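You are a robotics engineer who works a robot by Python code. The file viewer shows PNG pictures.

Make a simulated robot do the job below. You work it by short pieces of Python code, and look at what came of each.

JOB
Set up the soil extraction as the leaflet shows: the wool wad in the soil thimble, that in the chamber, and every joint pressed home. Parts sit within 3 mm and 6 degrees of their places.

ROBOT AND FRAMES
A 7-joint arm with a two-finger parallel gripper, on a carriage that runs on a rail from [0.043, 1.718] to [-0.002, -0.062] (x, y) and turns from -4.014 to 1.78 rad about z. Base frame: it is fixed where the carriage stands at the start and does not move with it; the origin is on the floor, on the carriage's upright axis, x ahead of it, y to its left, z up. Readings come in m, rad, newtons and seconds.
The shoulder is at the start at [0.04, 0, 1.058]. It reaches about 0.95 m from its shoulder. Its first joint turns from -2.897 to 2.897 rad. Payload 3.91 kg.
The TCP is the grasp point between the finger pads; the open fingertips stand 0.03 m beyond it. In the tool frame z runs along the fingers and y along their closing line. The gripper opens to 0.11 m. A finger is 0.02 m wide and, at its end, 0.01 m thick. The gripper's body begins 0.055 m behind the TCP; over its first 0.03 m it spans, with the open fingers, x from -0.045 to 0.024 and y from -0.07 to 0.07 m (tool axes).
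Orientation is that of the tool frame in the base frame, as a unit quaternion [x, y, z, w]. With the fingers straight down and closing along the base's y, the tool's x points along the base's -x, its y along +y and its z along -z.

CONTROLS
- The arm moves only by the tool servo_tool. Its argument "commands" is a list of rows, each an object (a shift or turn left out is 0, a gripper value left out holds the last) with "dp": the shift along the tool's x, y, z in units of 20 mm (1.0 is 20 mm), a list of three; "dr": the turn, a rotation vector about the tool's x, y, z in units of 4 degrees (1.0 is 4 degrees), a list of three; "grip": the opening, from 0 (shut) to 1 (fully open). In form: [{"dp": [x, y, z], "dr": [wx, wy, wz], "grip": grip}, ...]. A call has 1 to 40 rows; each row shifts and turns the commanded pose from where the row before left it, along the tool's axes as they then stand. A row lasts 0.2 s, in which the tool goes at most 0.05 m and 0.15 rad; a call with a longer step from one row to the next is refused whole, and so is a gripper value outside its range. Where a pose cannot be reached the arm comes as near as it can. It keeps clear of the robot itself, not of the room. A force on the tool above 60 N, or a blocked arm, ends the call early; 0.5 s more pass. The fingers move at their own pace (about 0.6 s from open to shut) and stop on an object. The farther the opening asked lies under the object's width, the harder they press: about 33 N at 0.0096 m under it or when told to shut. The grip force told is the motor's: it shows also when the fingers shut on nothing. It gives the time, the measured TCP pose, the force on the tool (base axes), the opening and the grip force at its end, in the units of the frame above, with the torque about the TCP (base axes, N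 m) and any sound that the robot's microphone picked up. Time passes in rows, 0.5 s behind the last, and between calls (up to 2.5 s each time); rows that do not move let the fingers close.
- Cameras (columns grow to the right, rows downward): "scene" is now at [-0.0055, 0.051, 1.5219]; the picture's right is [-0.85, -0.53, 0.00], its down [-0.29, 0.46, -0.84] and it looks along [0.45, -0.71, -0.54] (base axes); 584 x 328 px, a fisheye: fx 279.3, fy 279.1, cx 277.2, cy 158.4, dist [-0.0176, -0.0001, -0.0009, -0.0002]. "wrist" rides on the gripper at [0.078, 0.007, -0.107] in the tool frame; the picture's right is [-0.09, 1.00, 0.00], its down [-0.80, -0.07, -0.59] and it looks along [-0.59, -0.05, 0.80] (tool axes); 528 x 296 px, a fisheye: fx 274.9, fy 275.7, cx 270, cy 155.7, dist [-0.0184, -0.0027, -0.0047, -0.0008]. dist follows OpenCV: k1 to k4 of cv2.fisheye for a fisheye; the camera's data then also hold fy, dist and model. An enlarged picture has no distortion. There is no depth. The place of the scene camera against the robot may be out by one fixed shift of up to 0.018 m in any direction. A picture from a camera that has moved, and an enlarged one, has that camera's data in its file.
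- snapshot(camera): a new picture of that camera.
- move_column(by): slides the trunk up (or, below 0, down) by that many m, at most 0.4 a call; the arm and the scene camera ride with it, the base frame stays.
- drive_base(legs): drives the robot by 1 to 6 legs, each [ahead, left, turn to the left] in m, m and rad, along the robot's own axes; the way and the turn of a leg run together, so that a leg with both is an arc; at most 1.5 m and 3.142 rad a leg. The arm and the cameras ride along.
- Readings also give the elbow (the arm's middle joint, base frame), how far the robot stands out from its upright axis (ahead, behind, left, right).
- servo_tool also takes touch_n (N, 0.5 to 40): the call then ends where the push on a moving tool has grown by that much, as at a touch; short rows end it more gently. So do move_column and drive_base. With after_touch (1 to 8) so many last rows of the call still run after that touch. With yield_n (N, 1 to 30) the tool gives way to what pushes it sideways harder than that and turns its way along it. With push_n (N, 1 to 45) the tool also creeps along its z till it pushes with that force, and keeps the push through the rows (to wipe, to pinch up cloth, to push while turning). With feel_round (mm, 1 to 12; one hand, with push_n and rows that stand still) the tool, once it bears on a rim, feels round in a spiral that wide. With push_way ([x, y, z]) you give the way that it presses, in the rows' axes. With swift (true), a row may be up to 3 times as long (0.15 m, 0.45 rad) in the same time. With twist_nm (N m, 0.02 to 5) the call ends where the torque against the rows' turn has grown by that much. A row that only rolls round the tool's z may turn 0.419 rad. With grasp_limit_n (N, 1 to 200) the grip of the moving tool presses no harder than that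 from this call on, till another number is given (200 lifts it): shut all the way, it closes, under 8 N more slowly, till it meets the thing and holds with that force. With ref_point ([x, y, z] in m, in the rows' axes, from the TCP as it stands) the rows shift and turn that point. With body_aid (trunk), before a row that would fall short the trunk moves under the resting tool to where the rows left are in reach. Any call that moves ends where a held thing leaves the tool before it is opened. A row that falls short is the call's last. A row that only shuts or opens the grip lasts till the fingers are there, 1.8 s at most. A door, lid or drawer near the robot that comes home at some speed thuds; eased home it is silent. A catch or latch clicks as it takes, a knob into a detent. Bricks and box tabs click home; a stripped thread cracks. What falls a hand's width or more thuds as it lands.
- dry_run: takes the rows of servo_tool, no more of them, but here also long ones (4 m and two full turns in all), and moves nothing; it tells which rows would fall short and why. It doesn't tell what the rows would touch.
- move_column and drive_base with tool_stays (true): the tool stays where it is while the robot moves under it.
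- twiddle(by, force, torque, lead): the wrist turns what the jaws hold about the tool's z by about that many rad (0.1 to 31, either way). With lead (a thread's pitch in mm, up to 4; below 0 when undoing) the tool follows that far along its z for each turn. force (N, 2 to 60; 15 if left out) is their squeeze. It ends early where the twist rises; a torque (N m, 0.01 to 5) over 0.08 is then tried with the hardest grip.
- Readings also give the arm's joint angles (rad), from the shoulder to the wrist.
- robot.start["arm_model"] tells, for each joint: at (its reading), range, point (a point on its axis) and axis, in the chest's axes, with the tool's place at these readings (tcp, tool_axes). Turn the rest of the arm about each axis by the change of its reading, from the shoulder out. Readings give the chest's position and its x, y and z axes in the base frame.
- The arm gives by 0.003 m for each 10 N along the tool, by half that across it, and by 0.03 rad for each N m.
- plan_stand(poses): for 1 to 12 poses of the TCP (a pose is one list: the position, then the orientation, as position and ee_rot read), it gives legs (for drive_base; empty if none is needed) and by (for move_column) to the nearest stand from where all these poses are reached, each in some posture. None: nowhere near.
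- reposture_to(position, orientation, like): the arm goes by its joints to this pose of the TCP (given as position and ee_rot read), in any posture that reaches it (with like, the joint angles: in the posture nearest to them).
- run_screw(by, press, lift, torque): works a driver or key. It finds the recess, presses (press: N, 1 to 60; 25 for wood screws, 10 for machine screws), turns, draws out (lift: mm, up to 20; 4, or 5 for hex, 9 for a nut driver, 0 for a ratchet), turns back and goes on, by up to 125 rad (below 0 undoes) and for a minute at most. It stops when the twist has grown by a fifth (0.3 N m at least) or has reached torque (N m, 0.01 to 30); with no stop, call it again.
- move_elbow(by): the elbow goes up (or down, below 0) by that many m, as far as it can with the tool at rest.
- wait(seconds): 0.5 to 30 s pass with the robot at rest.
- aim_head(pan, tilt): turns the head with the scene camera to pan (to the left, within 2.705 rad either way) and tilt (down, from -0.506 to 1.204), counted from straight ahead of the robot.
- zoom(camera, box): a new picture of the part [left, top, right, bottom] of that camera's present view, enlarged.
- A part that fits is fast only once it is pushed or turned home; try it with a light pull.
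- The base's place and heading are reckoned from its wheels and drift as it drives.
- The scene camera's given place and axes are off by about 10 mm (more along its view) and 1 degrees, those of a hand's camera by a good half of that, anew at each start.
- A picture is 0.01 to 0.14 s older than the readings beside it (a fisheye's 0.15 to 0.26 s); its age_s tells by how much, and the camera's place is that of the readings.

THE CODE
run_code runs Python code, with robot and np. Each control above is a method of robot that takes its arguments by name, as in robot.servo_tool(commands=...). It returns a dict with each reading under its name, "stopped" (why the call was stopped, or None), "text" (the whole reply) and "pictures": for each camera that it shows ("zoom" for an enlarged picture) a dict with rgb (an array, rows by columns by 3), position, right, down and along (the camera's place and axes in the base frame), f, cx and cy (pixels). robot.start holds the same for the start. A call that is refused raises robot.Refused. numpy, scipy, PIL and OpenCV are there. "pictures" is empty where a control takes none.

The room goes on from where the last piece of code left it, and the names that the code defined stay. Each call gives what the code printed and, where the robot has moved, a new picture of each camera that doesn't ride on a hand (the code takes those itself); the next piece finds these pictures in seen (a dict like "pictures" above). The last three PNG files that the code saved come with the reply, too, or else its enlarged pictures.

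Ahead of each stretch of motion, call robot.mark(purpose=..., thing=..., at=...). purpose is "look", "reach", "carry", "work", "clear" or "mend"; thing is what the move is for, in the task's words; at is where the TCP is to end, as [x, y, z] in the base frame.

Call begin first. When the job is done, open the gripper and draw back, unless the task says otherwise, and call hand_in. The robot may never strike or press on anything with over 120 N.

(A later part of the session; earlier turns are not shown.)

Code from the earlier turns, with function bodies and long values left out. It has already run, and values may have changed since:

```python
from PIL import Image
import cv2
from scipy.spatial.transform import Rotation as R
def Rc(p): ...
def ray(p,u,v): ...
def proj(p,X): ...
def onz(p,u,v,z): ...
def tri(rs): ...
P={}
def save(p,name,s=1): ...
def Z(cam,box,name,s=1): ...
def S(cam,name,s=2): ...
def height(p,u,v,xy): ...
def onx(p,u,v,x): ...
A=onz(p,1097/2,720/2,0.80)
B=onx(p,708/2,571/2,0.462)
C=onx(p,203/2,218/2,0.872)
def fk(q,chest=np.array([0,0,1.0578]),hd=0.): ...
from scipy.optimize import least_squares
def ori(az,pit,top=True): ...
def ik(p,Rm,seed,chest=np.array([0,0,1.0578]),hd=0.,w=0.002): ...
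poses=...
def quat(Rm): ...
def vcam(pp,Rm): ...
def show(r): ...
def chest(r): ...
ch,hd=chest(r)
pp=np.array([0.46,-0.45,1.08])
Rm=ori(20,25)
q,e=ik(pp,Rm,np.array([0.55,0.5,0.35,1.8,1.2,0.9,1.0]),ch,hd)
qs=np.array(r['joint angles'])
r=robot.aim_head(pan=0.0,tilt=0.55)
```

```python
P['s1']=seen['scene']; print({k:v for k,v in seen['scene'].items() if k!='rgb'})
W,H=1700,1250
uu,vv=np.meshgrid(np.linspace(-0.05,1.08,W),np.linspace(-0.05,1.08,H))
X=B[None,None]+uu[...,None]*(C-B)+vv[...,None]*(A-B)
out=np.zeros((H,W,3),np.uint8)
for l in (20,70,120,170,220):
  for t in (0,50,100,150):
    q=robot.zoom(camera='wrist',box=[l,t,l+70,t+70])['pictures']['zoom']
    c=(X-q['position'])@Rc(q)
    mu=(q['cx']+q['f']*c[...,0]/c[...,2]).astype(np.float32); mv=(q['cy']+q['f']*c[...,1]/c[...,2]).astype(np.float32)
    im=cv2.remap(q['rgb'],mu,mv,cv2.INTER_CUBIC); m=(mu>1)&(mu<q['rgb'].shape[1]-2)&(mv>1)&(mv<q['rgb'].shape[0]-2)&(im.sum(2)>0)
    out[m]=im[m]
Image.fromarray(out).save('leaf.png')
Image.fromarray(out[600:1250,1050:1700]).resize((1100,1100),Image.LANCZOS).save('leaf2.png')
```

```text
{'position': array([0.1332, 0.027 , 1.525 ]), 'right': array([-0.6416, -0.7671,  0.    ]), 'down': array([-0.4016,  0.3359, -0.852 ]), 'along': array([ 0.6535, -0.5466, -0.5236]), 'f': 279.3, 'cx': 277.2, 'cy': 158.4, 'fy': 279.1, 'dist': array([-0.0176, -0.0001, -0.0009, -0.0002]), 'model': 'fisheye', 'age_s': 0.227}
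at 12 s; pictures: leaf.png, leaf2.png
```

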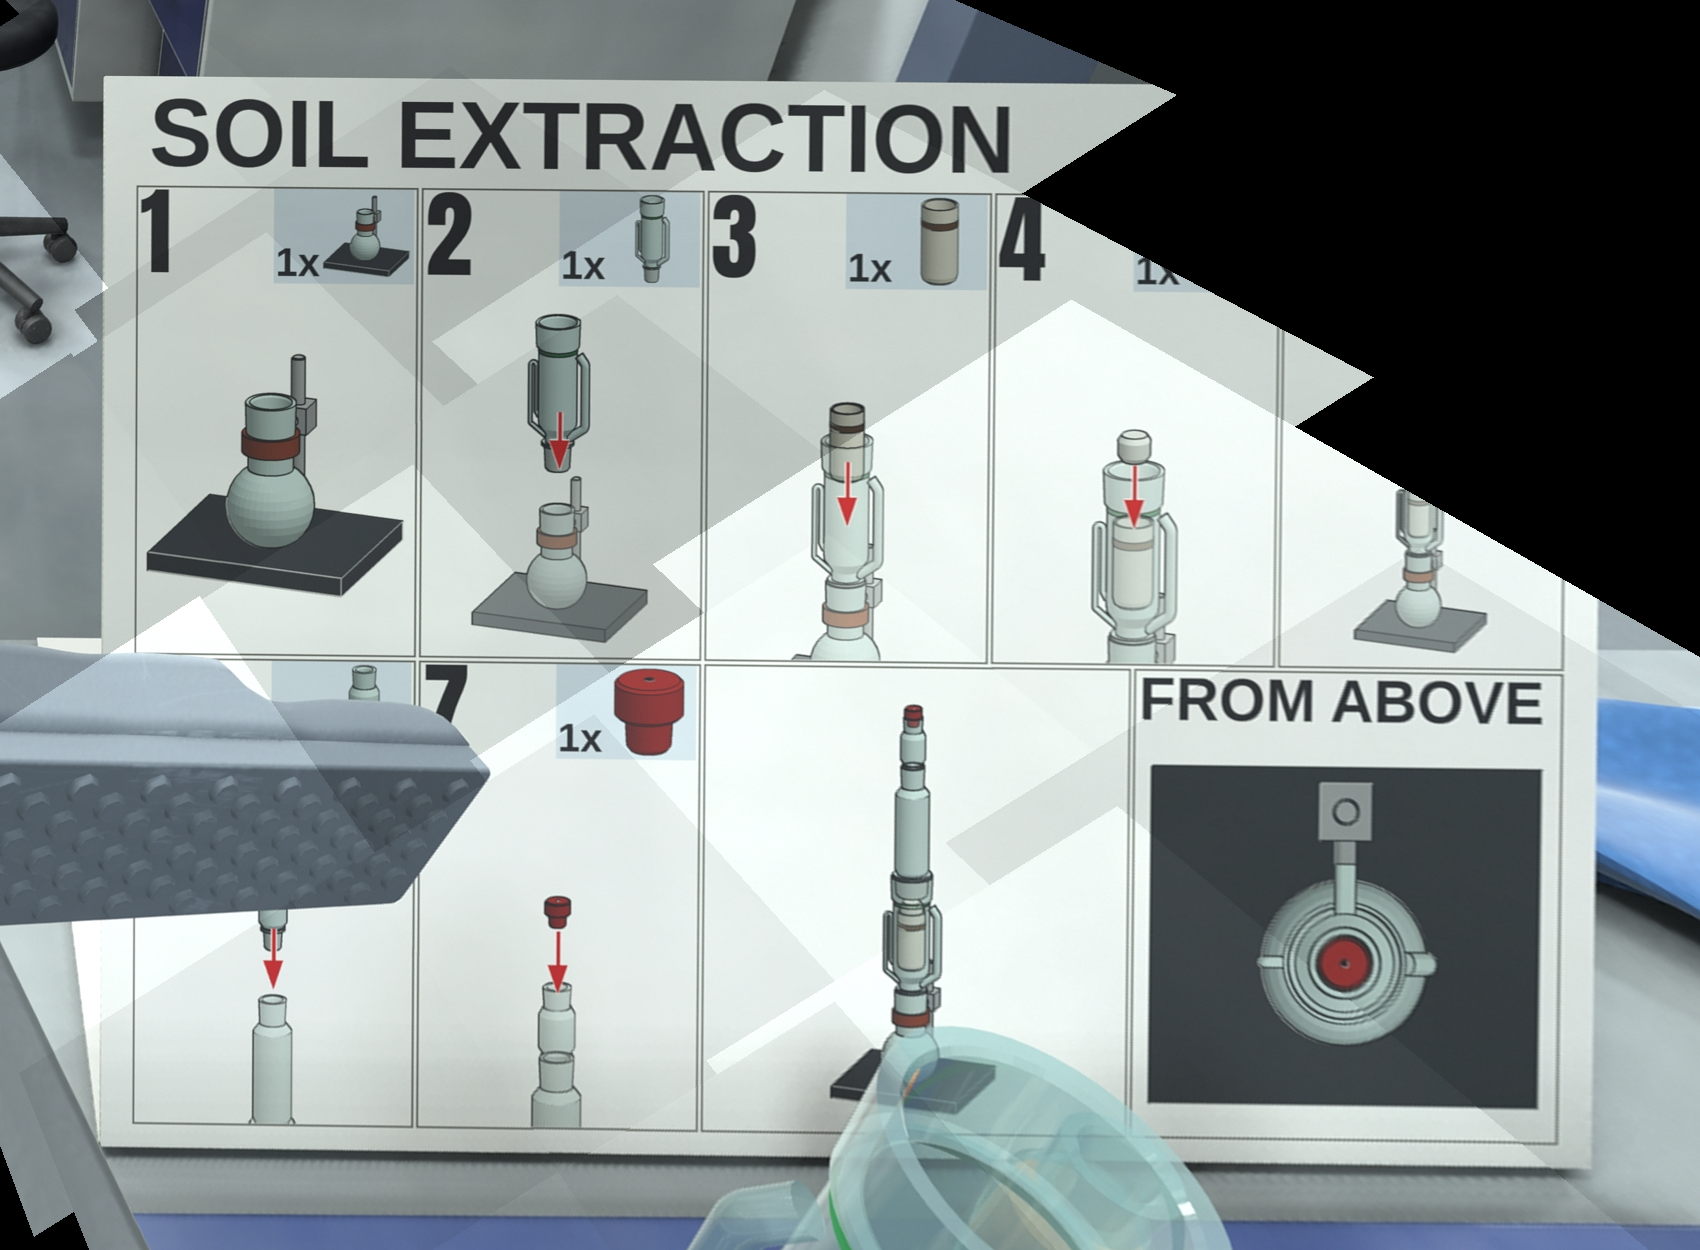

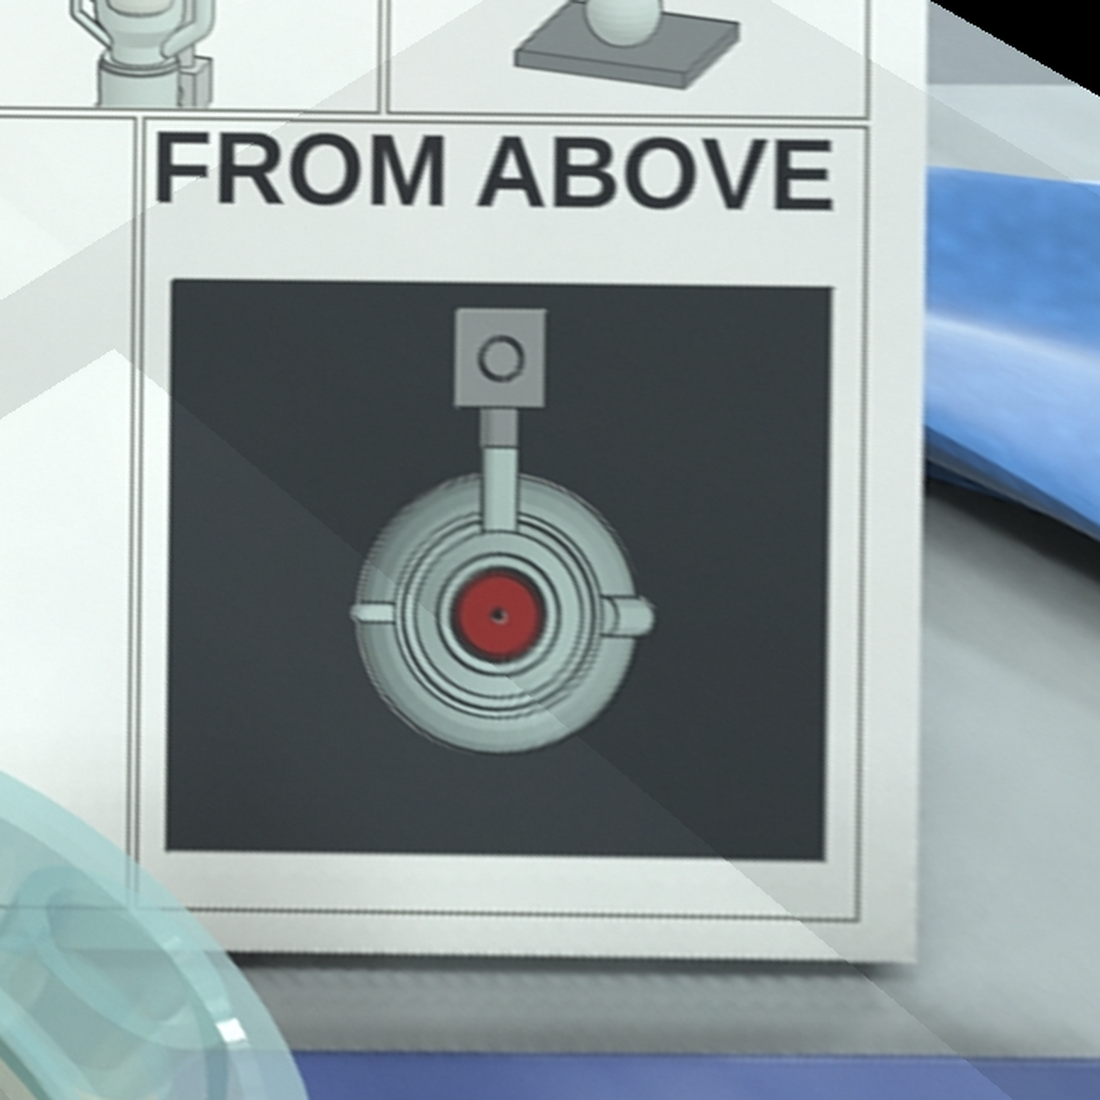

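```python
R1=r
Z('wrist',[205,72,300,170],'w1_cham',2)
Z('wrist',[270,10,350,92],'w1_cond',2)
Z('wrist',[270,72,400,205],'w1_stand',2)
```

```text
at 12 s; pictures: w1_cham.png, w1_cond.png, w1_stand.png
```

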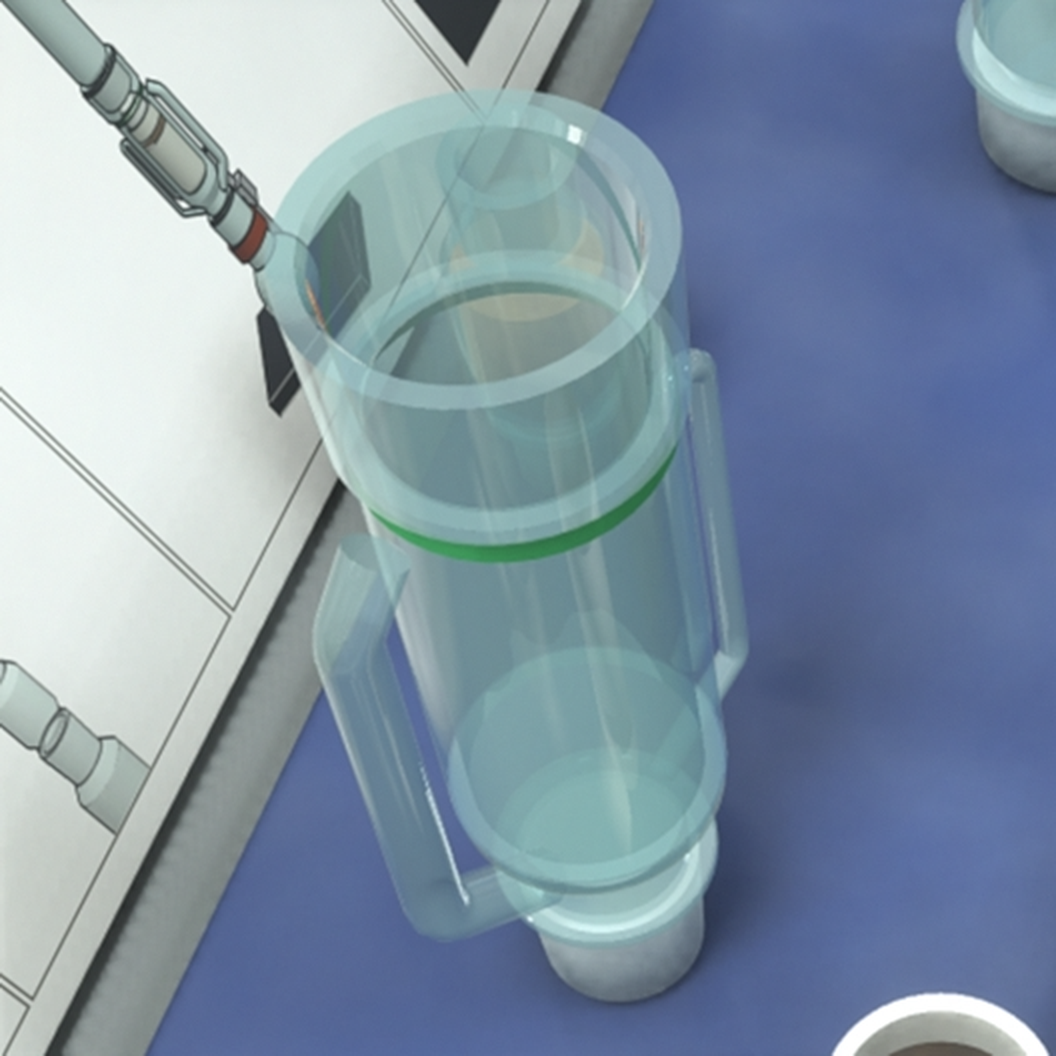

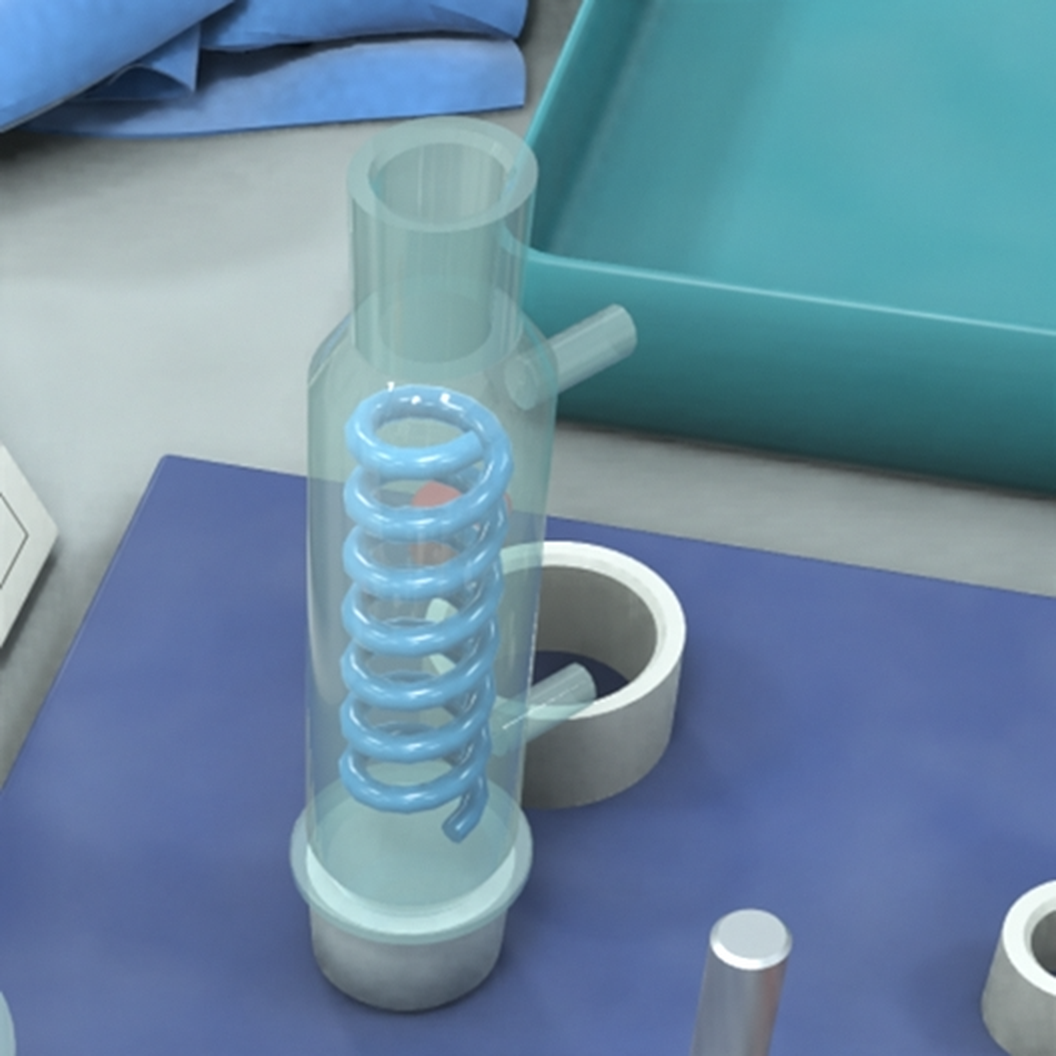

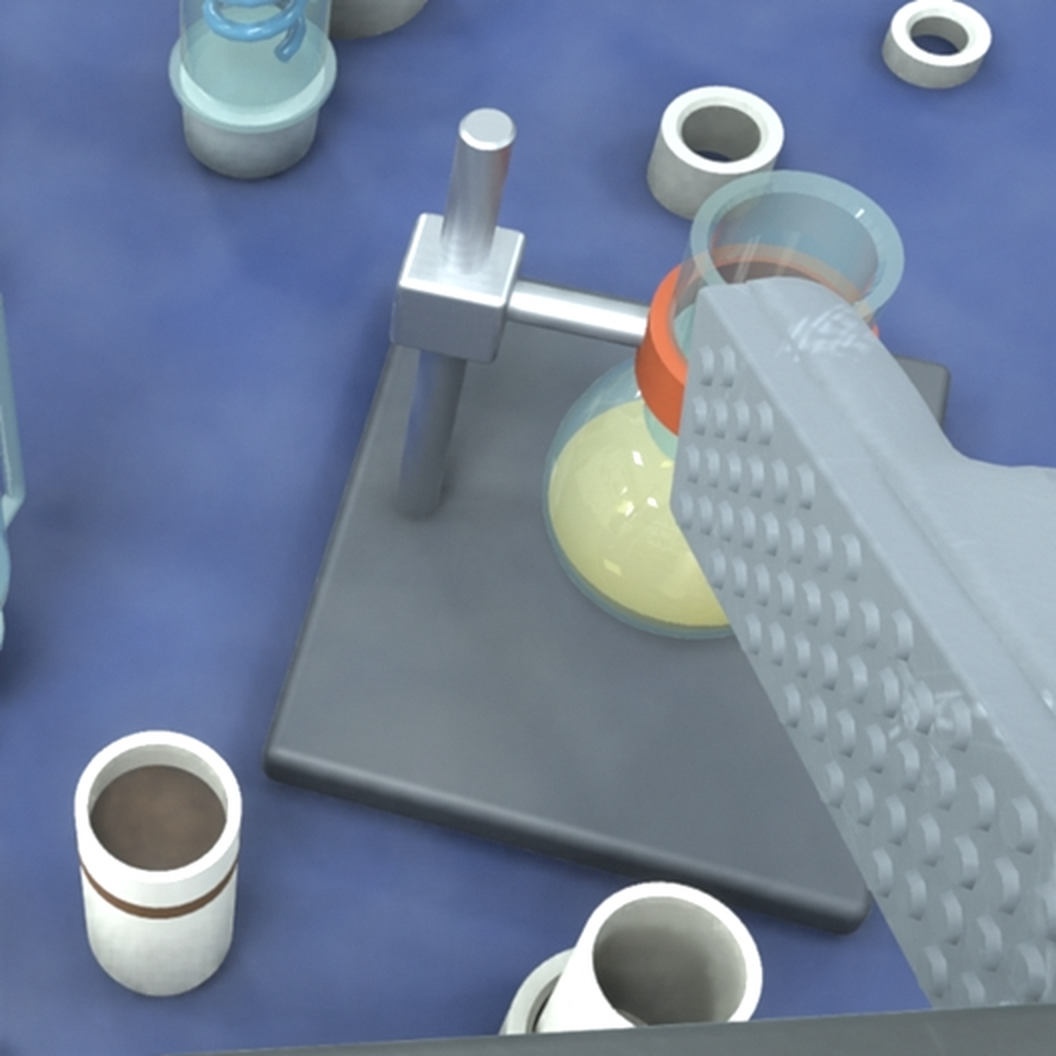

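```python
Z('scene',[262,195,322,255],'s1_cham',2)
Z('scene',[225,175,290,242],'s1_cond',2)
Z('scene',[285,185,370,292],'s1_stand',2)
```

```text
at 12 s; pictures: s1_cham.png, s1_cond.png, s1_stand.png
```

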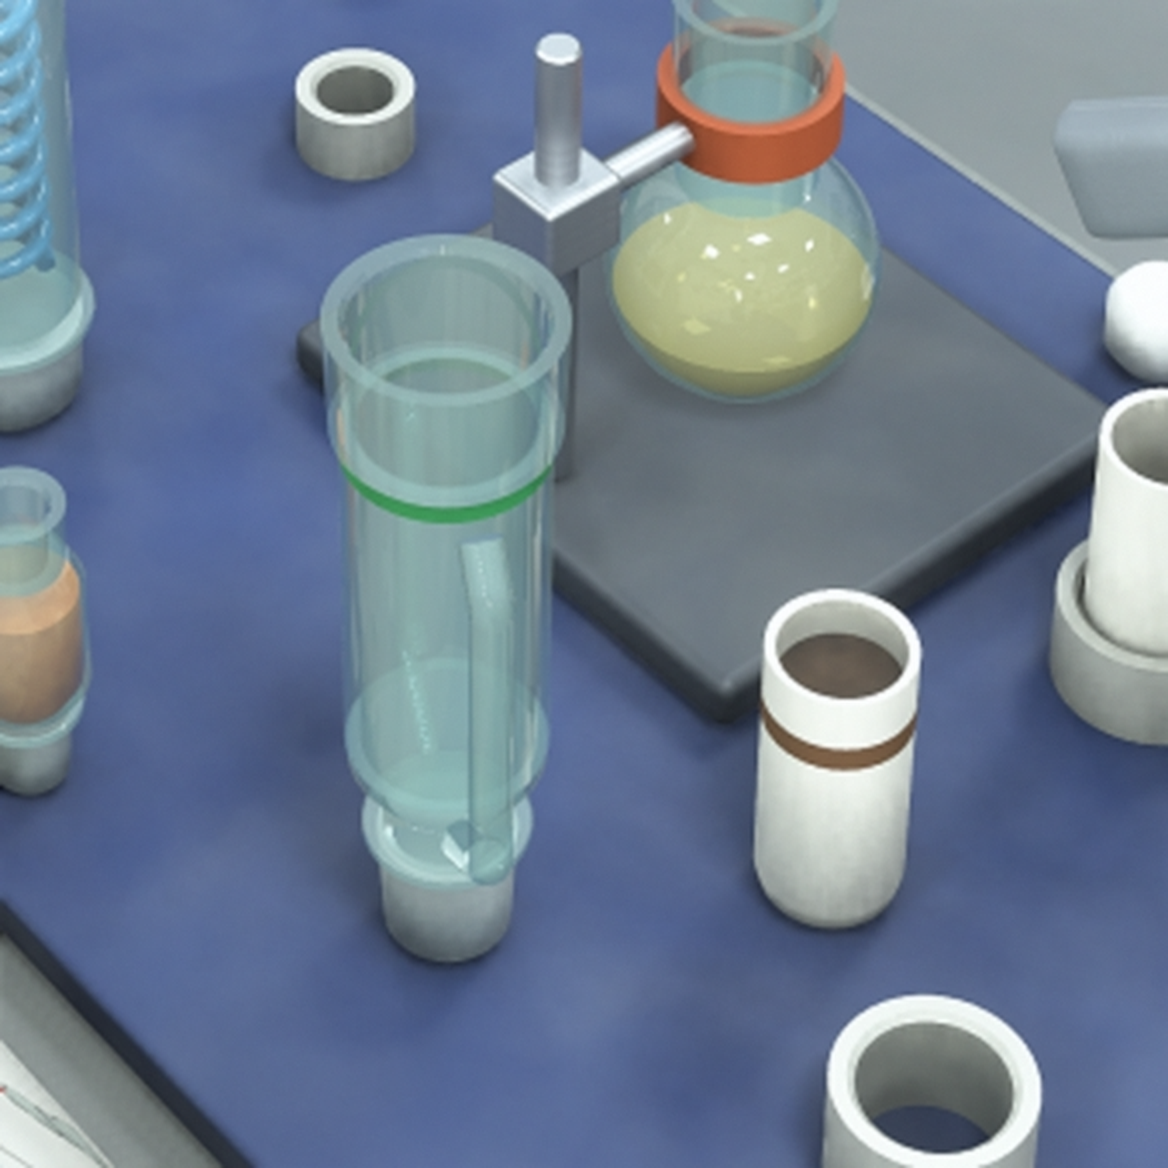

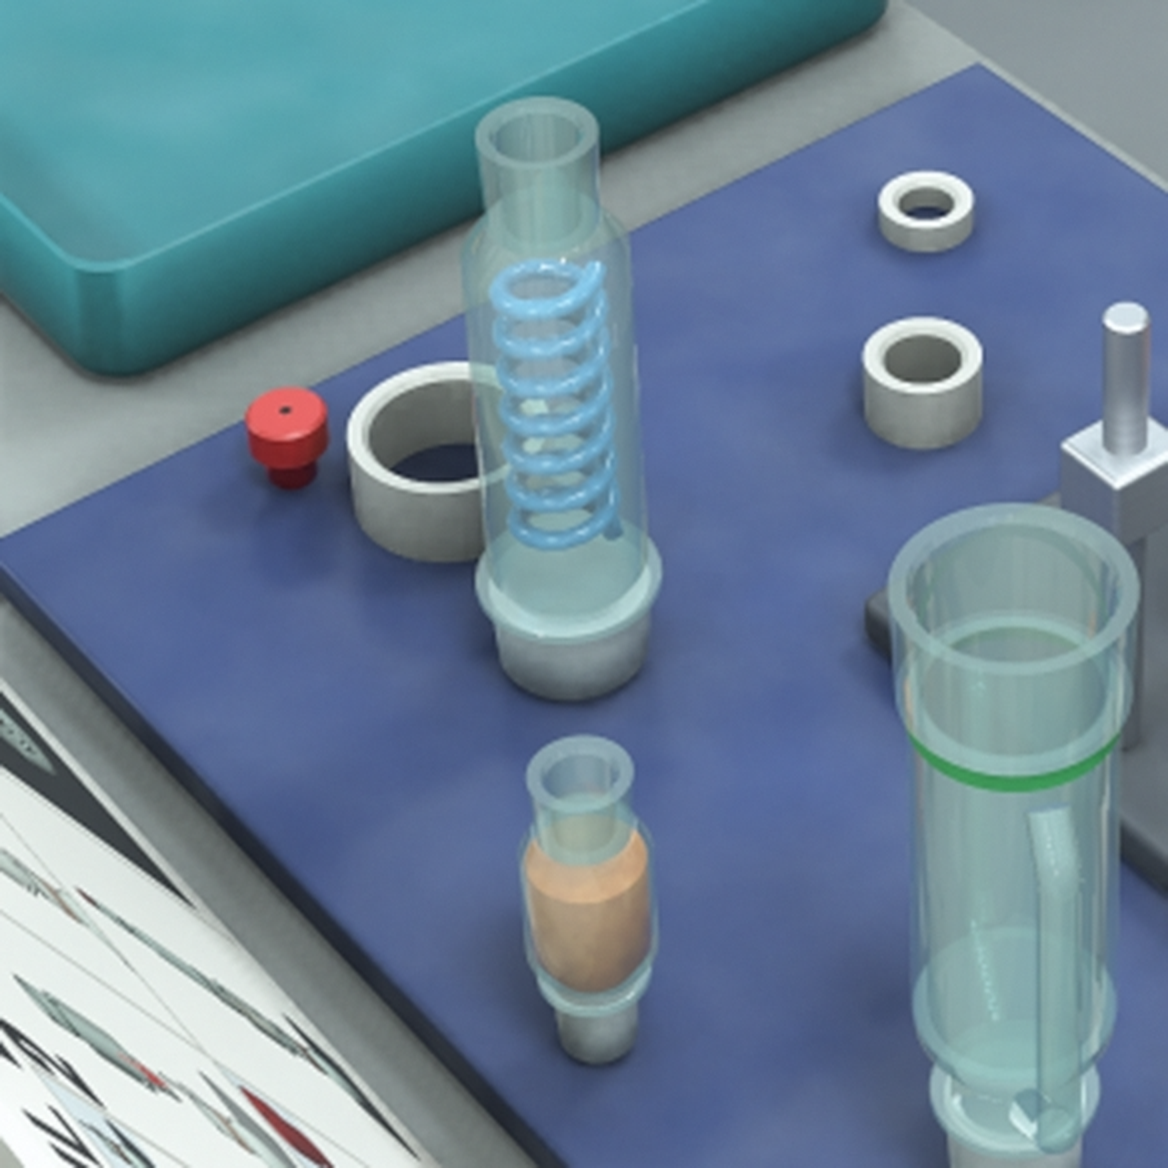

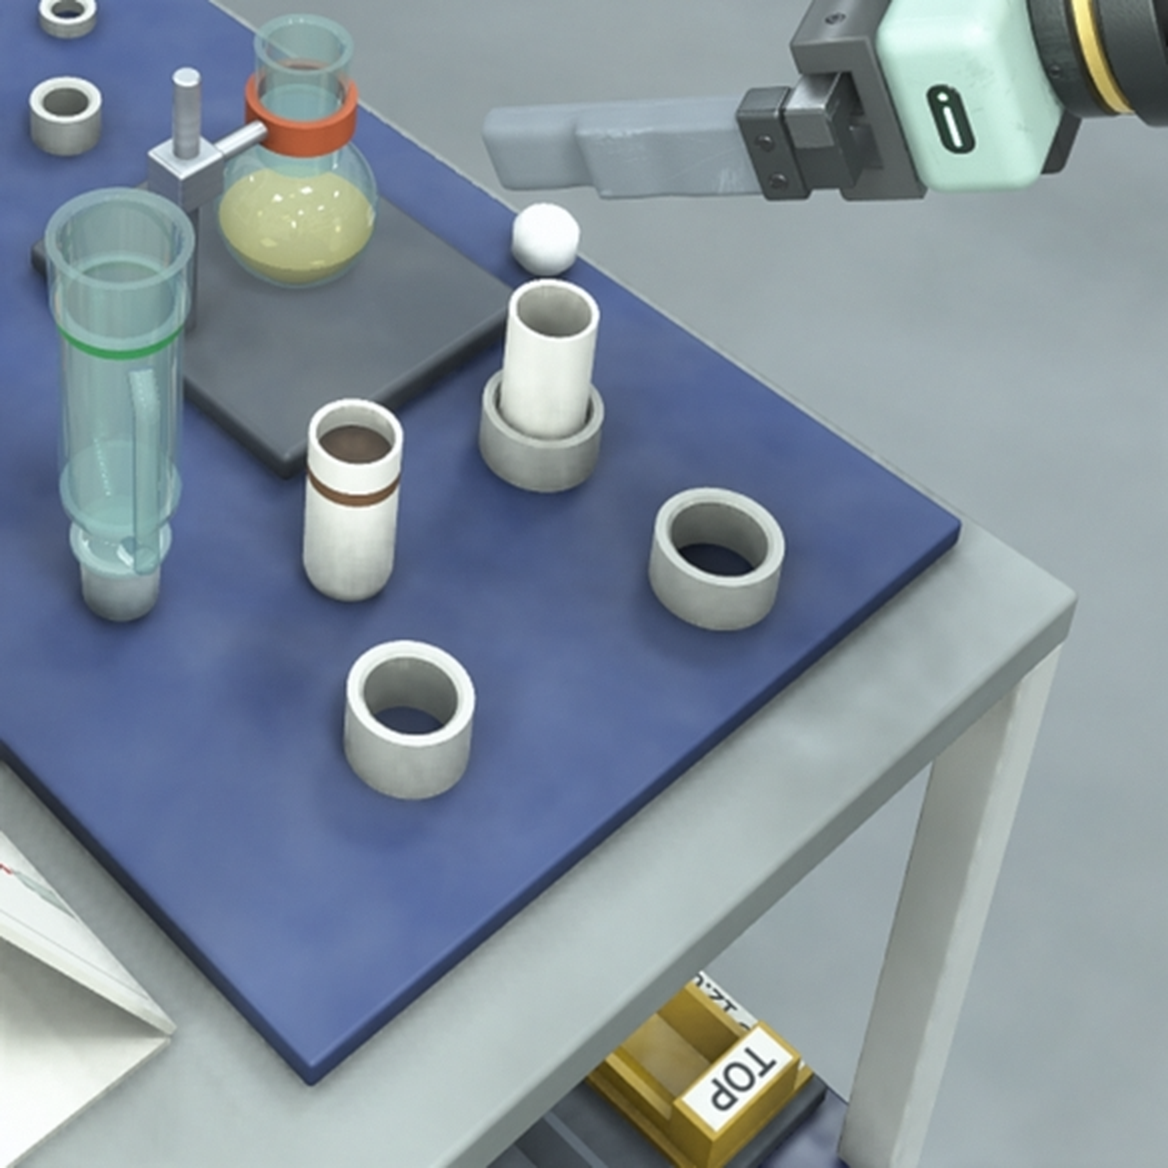

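```python
OBS=[]
def add(pic,s,**kw):
    for k,(u,v) in kw.items(): OBS.append((pic,k,(u+.5)/s-.5,(v+.5)/s-.5))
add('sz1',1.5,cond=(272,122),dry=(367,541),cham=(627,335),stop=(142.5,370),rs=(610,152),rm=(612.5,250),rod=(710,168),mfr=(642,60))
add('sz2',1.5,soil=(452,466),flask=(353,87),rA=(543,712),rod=(219,140),emp=(654,308),rs=(124,123.5),rm=(126,217),cham=(139,299),mfr=(154,36))
add('z2',1,mnl=(420,533))
add('wz0',2,rA=(704,649),rB=(350,618),mnl=(972,467),mnr=(101,507))
add('w1_cham',2,cham=(475,243),dry=(509,160))
add('w1_cond',2,cond=(442,172),rod=(751,935))
add('w1_stand',2,rod=(487,129),rm=(721,131),rs=(940,34),flask=(797,247),soil=(158,804),emp=(668,963))
add('s1_cham',2,cham=(446,318),rod=(558,48),rm=(355,88),soil=(842,649),rA=(934,1086))
add('s1_cond',2,cond=(537,138),dry=(580,775),stop=(286,410),rs=(926,202),rm=(923,356),mfr=(979,63))
add('s1_stand',2,flask=(304,50),emp=(553,308),rB=(719,536),mnl=(311,1070),mnr=(960,522))
EARLY={'sz1','sz2','z2','wz0'}
def isw(name): return name.startswith('w')
CAL=np.zeros(18)
def cor(name,cal=None):
    if cal is None: cal=CAL
    p=dict(P[name]); M=Rc(p); U,_,Vt=np.linalg.svd(M); M=U@Vt
    c=cal[:6] if isw(name) else cal[6:12]
    pos=p['position']+M@c[:3]; M=M@R.from_rotvec(c[3:]).as_matrix()
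    if not isw(name):
        pos=pos+(cal[15:18] if name in EARLY else R.from_euler('z',-0.696).apply(cal[15:18]))
    if name in EARLY:
        Rz=R.from_euler('z',cal[14]).as_matrix(); pos=Rz@pos+[cal[12],cal[13],0]; M=Rz@M
    p.update(position=pos,right=M[:,0],down=M[:,1],along=M[:,2]); return p
SIG=np.array([.003,.003,.004,.006,.006,.006,.006,.006,.01,.012,.012,.012,.003,.003,.004,.007,.007,.007])
def BA(extra=None,verbose=True):
    global CAL,PTS
    names=sorted({o[1] for o in OBS})
    names=[n for n in names if len({o[0] for o in OBS if o[1]==n})>1]
    obs=[o for o in OBS if o[1] in names]
    X0=np.concatenate([tri([ray(cor(o[0]),o[2],o[3]) for o in obs if o[1]==n])[0] for n in names])
    def f(x):
        cal=x[:18]; pts={n:x[18+3*i:21+3*i] for i,n in enumerate(names)}
        cams={n:cor(n,cal) for n in {o[0] for o in obs}}
        res=[(proj(cams[o[0]],pts[o[1]])-o[2:])/cams[o[0]]['f']/(0.0015 if isw(o[0]) else 0.0008) for o in obs]
        res.append(cal/SIG)
        res.append(np.array([pts['mnl'][2]-pts['mnr'][2],pts['mnl'][2]-pts['mfr'][2]])/0.0005)
        if extra: res.append(extra(cal,pts))
        return np.concatenate(res)
    s=least_squares(f,np.r_[CAL,X0],x_scale=0.003,loss='soft_l1',f_scale=2)
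    CAL=s.x[:18]; PTS={n:s.x[18+3*i:21+3*i] for i,n in enumerate(names)}
    sd=np.sqrt(np.diag(np.linalg.inv(s.jac.T@s.jac)))
    if verbose:
        print('cal',CAL,'\nsd',sd[:18]); 
        for i,n in enumerate(names): print(n,PTS[n],sd[18+3*i:21+3*i])
        rr=s.fun[:2*len(obs)].reshape(-1,2); print('rms',rr.std(),[(o[0],o[1],np.round(e,1)) for o,e in zip(obs,rr) if abs(e).max()>1.8])
BA()
```

```text
cal [ 0.0018 -0.0014 -0.0024  0.0042  0.0008 -0.0038 -0.0043  0.0032  0.0023
 -0.0035 -0.0051  0.0154  0.0005  0.0003  0.0005 -0.0001  0.0002 -0.0045] 
sd [0.0025 0.0021 0.004  0.0037 0.0042 0.0052 0.0041 0.0051 0.0064 0.0044
 0.0055 0.0044 0.0027 0.0025 0.0016 0.0034 0.004  0.006 ]
cham [ 0.5945 -0.3703  0.9605] [0.0043 0.0023 0.0044]
cond [ 0.7811 -0.3958  0.9486] [0.0064 0.0026 0.0046]
dry [ 0.6822 -0.3292  0.8737] [0.0052 0.0028 0.0052]
emp [ 0.5449 -0.5296  0.8654] [0.004  0.0021 0.0057]
flask [ 0.6647 -0.5228  0.9157] [0.0054 0.0022 0.0052]
mfr [ 0.902  -0.6267  0.7931] [0.0104 0.005  0.0076]
mnl [ 0.4318 -0.3011  0.7931] [0.0039 0.0025 0.0076]
mnr [ 0.4258 -0.6189  0.7931] [0.004  0.0038 0.0076]
rA [ 0.4893 -0.4011  0.8197] [0.0045 0.0021 0.0074]
rB [ 0.4669 -0.5308  0.8161] [0.0043 0.003  0.0074]
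rm [ 0.7946 -0.5152  0.8132] [0.007  0.0025 0.0064]
rod [ 0.6661 -0.4649  0.9305] [0.0052 0.0021 0.0048]
rs [ 0.8537 -0.5665  0.8024] [0.0082 0.003  0.0069]
soil [ 0.55   -0.4356  0.8648] [0.0039 0.0019 0.0054]
stop [ 0.8762 -0.3789  0.8198] [0.0129 0.0066 0.0108]
rms 0.41461939776238443 [('s1_stand', 'flask', array([-0. , -2.1]))]
at 12 s; pictures: none, as the robot has not moved
```

```python
def rr(pic,s,u,v): return ray(cor(pic),(u+.5)/s-.5,(v+.5)/s-.5)
def azof(X,c): d=X[:2]-c[:2]; return np.degrees(np.arctan2(d[1],d[0])),np.linalg.norm(d),X[2]
for a,b in (((351,645),(490,625)),((435,908),(490,860)),((374,555),(481,545))):
    X,e=tri([rr('w1_cham',2,*a),rr('s1_cham',2,*b)]); print(azof(X,PTS['cham']),e)
def oncyl(r_,c,rad):
    o,d=r_; a=d[:2]@d[:2]; b=2*d[:2]@(o[:2]-c[:2]); cc=(o[:2]-c[:2])@(o[:2]-c[:2])-rad**2
    return [o+d*t for t in np.roots([a,b,cc]).real]
for uv,rad in (((624,328),0.038),((586,682),0.038),((522,385),0.019)):
    print([np.round(azof(X,PTS['cond']),3) for X in oncyl(rr('w1_cond',2,*uv),PTS['cond'],rad)])
def sil(pic,s,u,v,c):
    o,d=rr(pic,s,u,v); t=np.dot(c[:2]-o[:2],d[:2])/np.dot(d[:2],d[:2]); X=o+d*t
    return np.round([np.linalg.norm(X[:2]-c[:2]),X[2]],4)
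print('cham',[sil('s1_cham',2,*uv,PTS['cham']) for uv in ((321,320),(572,320),(331,425),(566,425),(345,735),(549,735),(362,822),(533,822),(384,912),(512,912))])
print('cond',[sil('s1_cond',2,*uv,PTS['cond']) for uv in ((475,140),(599,136),(462,262),(631,255),(476,577),(662,571),(497,648),(645,644))])
print('dry',[sil('s1_cond',2,*uv,PTS['dry']) for uv in ((526,777),(634,773),(520,868),(654,862),(537,975),(652,971),(560,1035),(635,1033))])
print('stop',[sil('s1_cond',2,*uv,PTS['stop']) for uv in ((245,418),(328,412),(248,445),(328,440),(270,474),(316,471))])
print('soil',[sil('s1_cham',2,*uv,PTS['soil']) for uv in ((762,648),(921,653),(755,850),(907,856))])
print('flask',[sil('s1_stand',2,*uv,PTS['flask']) for uv in ((255,50),(354,50))])
for zc in (0.803,0.806): 
    o,d=rr('s1_stand',2,545,239); print('wad',o+d*(zc-o[2])/d[2], 68/2/P['s1_stand']['f']*((zc-o[2])/d[2])*(d@P['s1_stand']['along']))
Z('scene',[305,190,355,235],'s1_wad',2)
Z('scene',[318,138,420,215],'s1_hand',2)
```

```text
(np.float64(153.05374905500253), np.float64(0.030895527659112736), np.float64(0.9131773727193236)) [0.0008, 0.0008]
(np.float64(153.96715131921522), np.float64(0.03158080982481514), np.float64(0.8492273239094239)) [0.0, 0.0]
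(np.float64(154.09283967324401), np.float64(0.024126179277413354), np.float64(0.9263067671453443)) [0.0002, 0.0002]
[array([-38.697,   0.038,   0.907]), array([-124.356,    0.038,    0.944])]
[array([-38.948,   0.038,   0.838]), array([-124.136,    0.038,    0.883])]
[array([-35.029,   0.019,   0.905]), array([-123.795,    0.019,    0.925])]
cham [array([0.0231, 0.9611]), array([0.0235, 0.9612]), array([0.0217, 0.9346]), array([0.0227, 0.9348]), array([0.0203, 0.8509]), array([0.0203, 0.8511]), array([0.0172, 0.8257]), array([0.0173, 0.8258]), array([0.0131, 0.7987]), array([0.0132, 0.7988])]
cond [array([0.0135, 0.9488]), array([0.0135, 0.9472]), array([0.0187, 0.9159]), array([0.0188, 0.9139]), array([0.0218, 0.8235]), array([0.0215, 0.8201]), array([0.0184, 0.8006]), array([0.0164, 0.7975])]
dry [array([0.011 , 0.8751]), array([0.011 , 0.8733]), array([0.0138, 0.8497]), array([0.0139, 0.8476]), array([0.0122, 0.818 ]), array([0.012 , 0.8157]), array([0.0084, 0.7991]), array([0.0075, 0.7974])]
stop [array([0.01  , 0.8193]), array([0.0102, 0.8175]), array([0.0101, 0.8106]), array([0.0095, 0.8087]), array([0.0056, 0.8004]), array([0.0057, 0.7993])]
soil [array([0.0156, 0.8632]), array([0.0157, 0.866 ]), array([0.015 , 0.8046]), array([0.016 , 0.8075])]
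flask [array([0.018 , 0.9128]), array([0.0185, 0.9153])]
wad [ 0.6126 -0.6113  0.803 ] 0.027120624958241215
wad [ 0.6106 -0.6086  0.806 ] 0.027006599341841693
at 12 s; pictures: s1_wad.png, s1_hand.png
```

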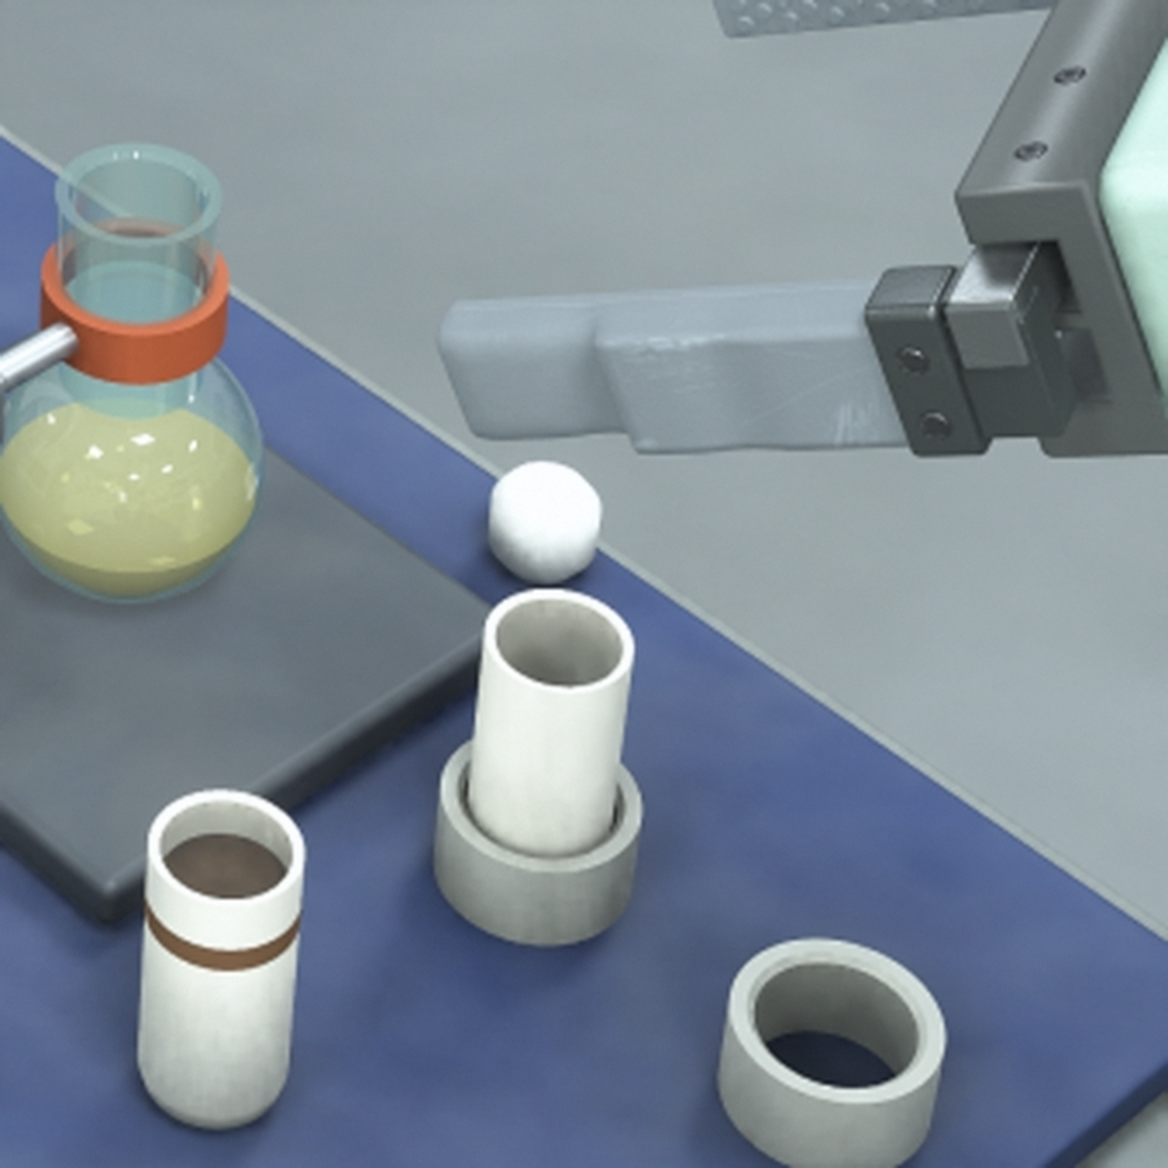

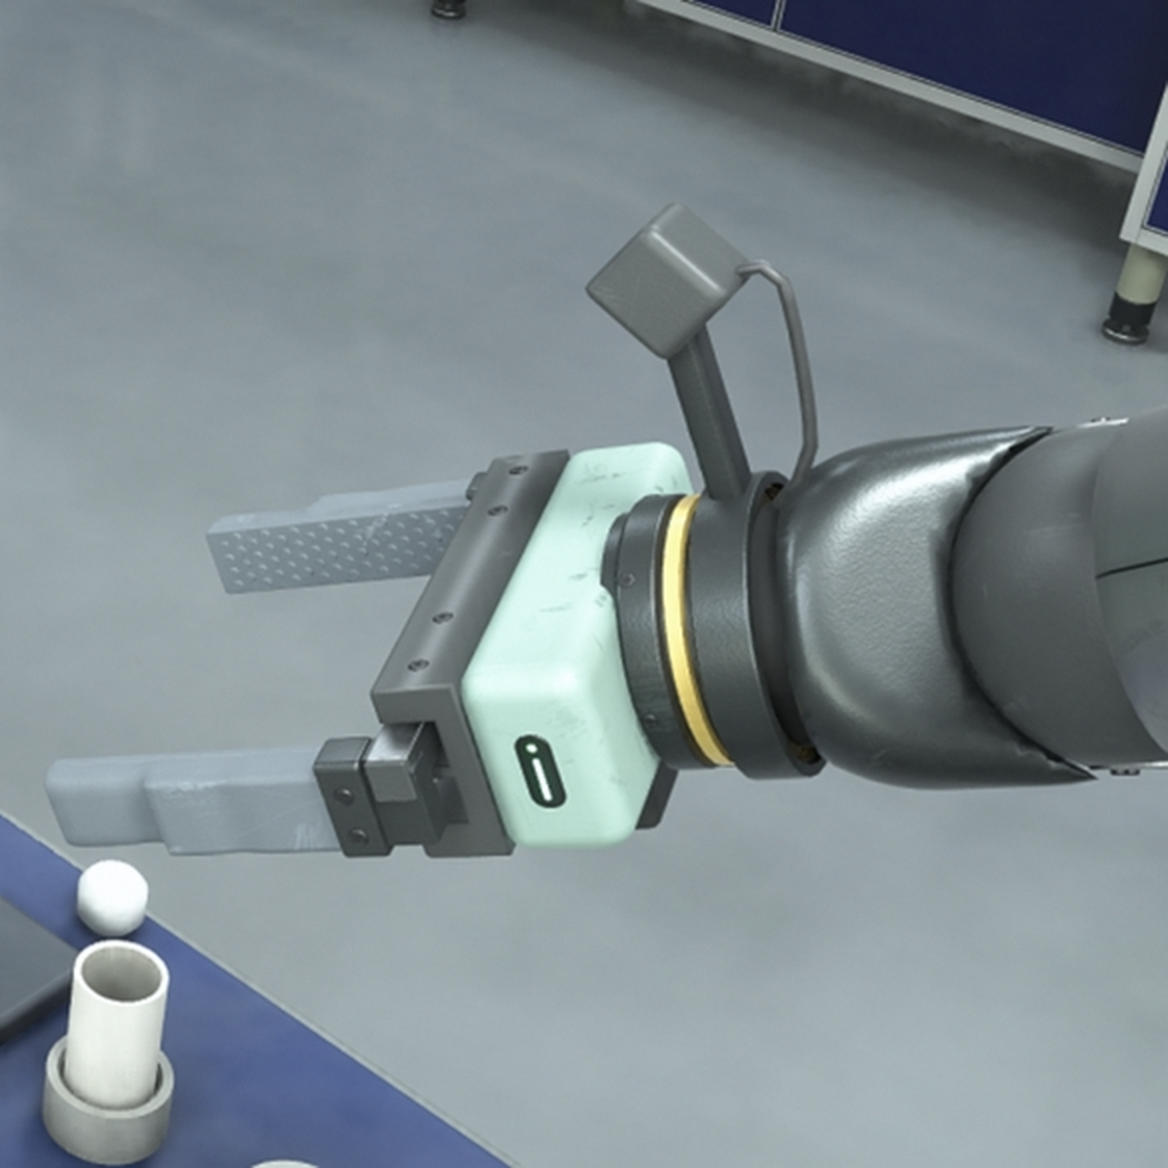

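```python
Z('wrist',[80,110,215,245],'w1_L',2)
Z('wrist',[320,100,455,235],'w1_R',2)
for dz in (0,0.08):
  for pit in (60,65,70):
    c2=ch+[0,0,dz]
    q=np.array(r['joint angles'])
    for n,c,az in (('pre',PTS['cham']+[0,0,0.06],135),('pick',PTS['cham']+[0,0,-0.014],135),('over',PTS['flask']+[0,0,0.175],-20),('place',PTS['flask']+[0,0,0.128],-20)):
        Rm=ori(az,pit); pp=c-0.012*Rm[:,2]
        q,e=ik(pp,Rm,np.array([0.1,1.1,0.4,0.7,0,1.0,0.3 if az>0 else 2.6]),c2,hd)
        print(dz,pit,n,np.round(q,2),round(e,3))
```

```text
0 60 pre [-0.14  1.15  0.19  0.44  0.    2.01  0.35] 0.063
0 60 pick [-0.15  1.31  0.18  0.32 -0.01  2.01  0.33] 0.004
0 60 over [ 0.06  0.85  0.26  0.85 -0.07  0.95  2.88] 0.0
0 60 place [ 0.07  0.86  0.25  0.95 -0.05  0.83  2.87] 0.0
0 65 pre [-0.13  1.17  0.3   0.39 -0.12  2.01  0.36] 0.0
0 65 pick [-0.1   1.17  0.3   0.61 -0.13  1.79  0.36] 0.0
0 65 over [ 0.03  0.93  0.25  0.67 -0.1   1.13  2.9 ] 0.0
0 65 place [ 0.04  0.93  0.24  0.81 -0.09  1.    2.89] 0.0
0 70 pre [-0.1   1.04  0.3   0.64 -0.14  1.81  0.38] 0.0
0 70 pick [-0.08  1.07  0.3   0.79 -0.14  1.64  0.37] 0.0
0 70 over [-0.02  1.08  0.24  0.35 -0.13  1.38  2.9 ] 0.0
0 70 place [ 0.01  1.01  0.23  0.62 -0.11  1.18  2.9 ] 0.0
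0.08 60 pre [-0.15  1.33  0.22  0.31 -0.05  2.01  0.33] 0.001
0.08 60 pick [-0.12  1.38  0.29  0.42 -0.12  1.86  0.34] 0.0
0.08 60 over [ 0.07  0.89  0.24  1.01 -0.05  0.76  2.86] 0.0
0.08 60 place [ 0.06  0.93  0.23  1.06 -0.04  0.66  2.84] 0.0
0.08 65 pre [-0.1   1.17  0.3   0.62 -0.13  1.78  0.36] 0.0
0.08 65 pick [-0.09  1.25  0.29  0.67 -0.13  1.65  0.35] 0.0
0.08 65 over [ 0.04  0.94  0.23  0.88 -0.08  0.92  2.89] 0.0
0.08 65 place [ 0.04  0.97  0.22  0.94 -0.07  0.82  2.88] 0.0
0.08 70 pre [-0.08  1.08  0.3   0.79 -0.14  1.62  0.37] 0.0
0.08 70 pick [-0.08  1.16  0.28  0.84 -0.15  1.5   0.37] 0.0
0.08 70 over [ 0.01  1.01  0.22  0.71 -0.11  1.09  2.9 ] 0.0
0.08 70 place [ 0.02  1.04  0.21  0.8  -0.1   0.98  2.9 ] 0.0
at 12 s; pictures: w1_L.png, w1_R.png
```

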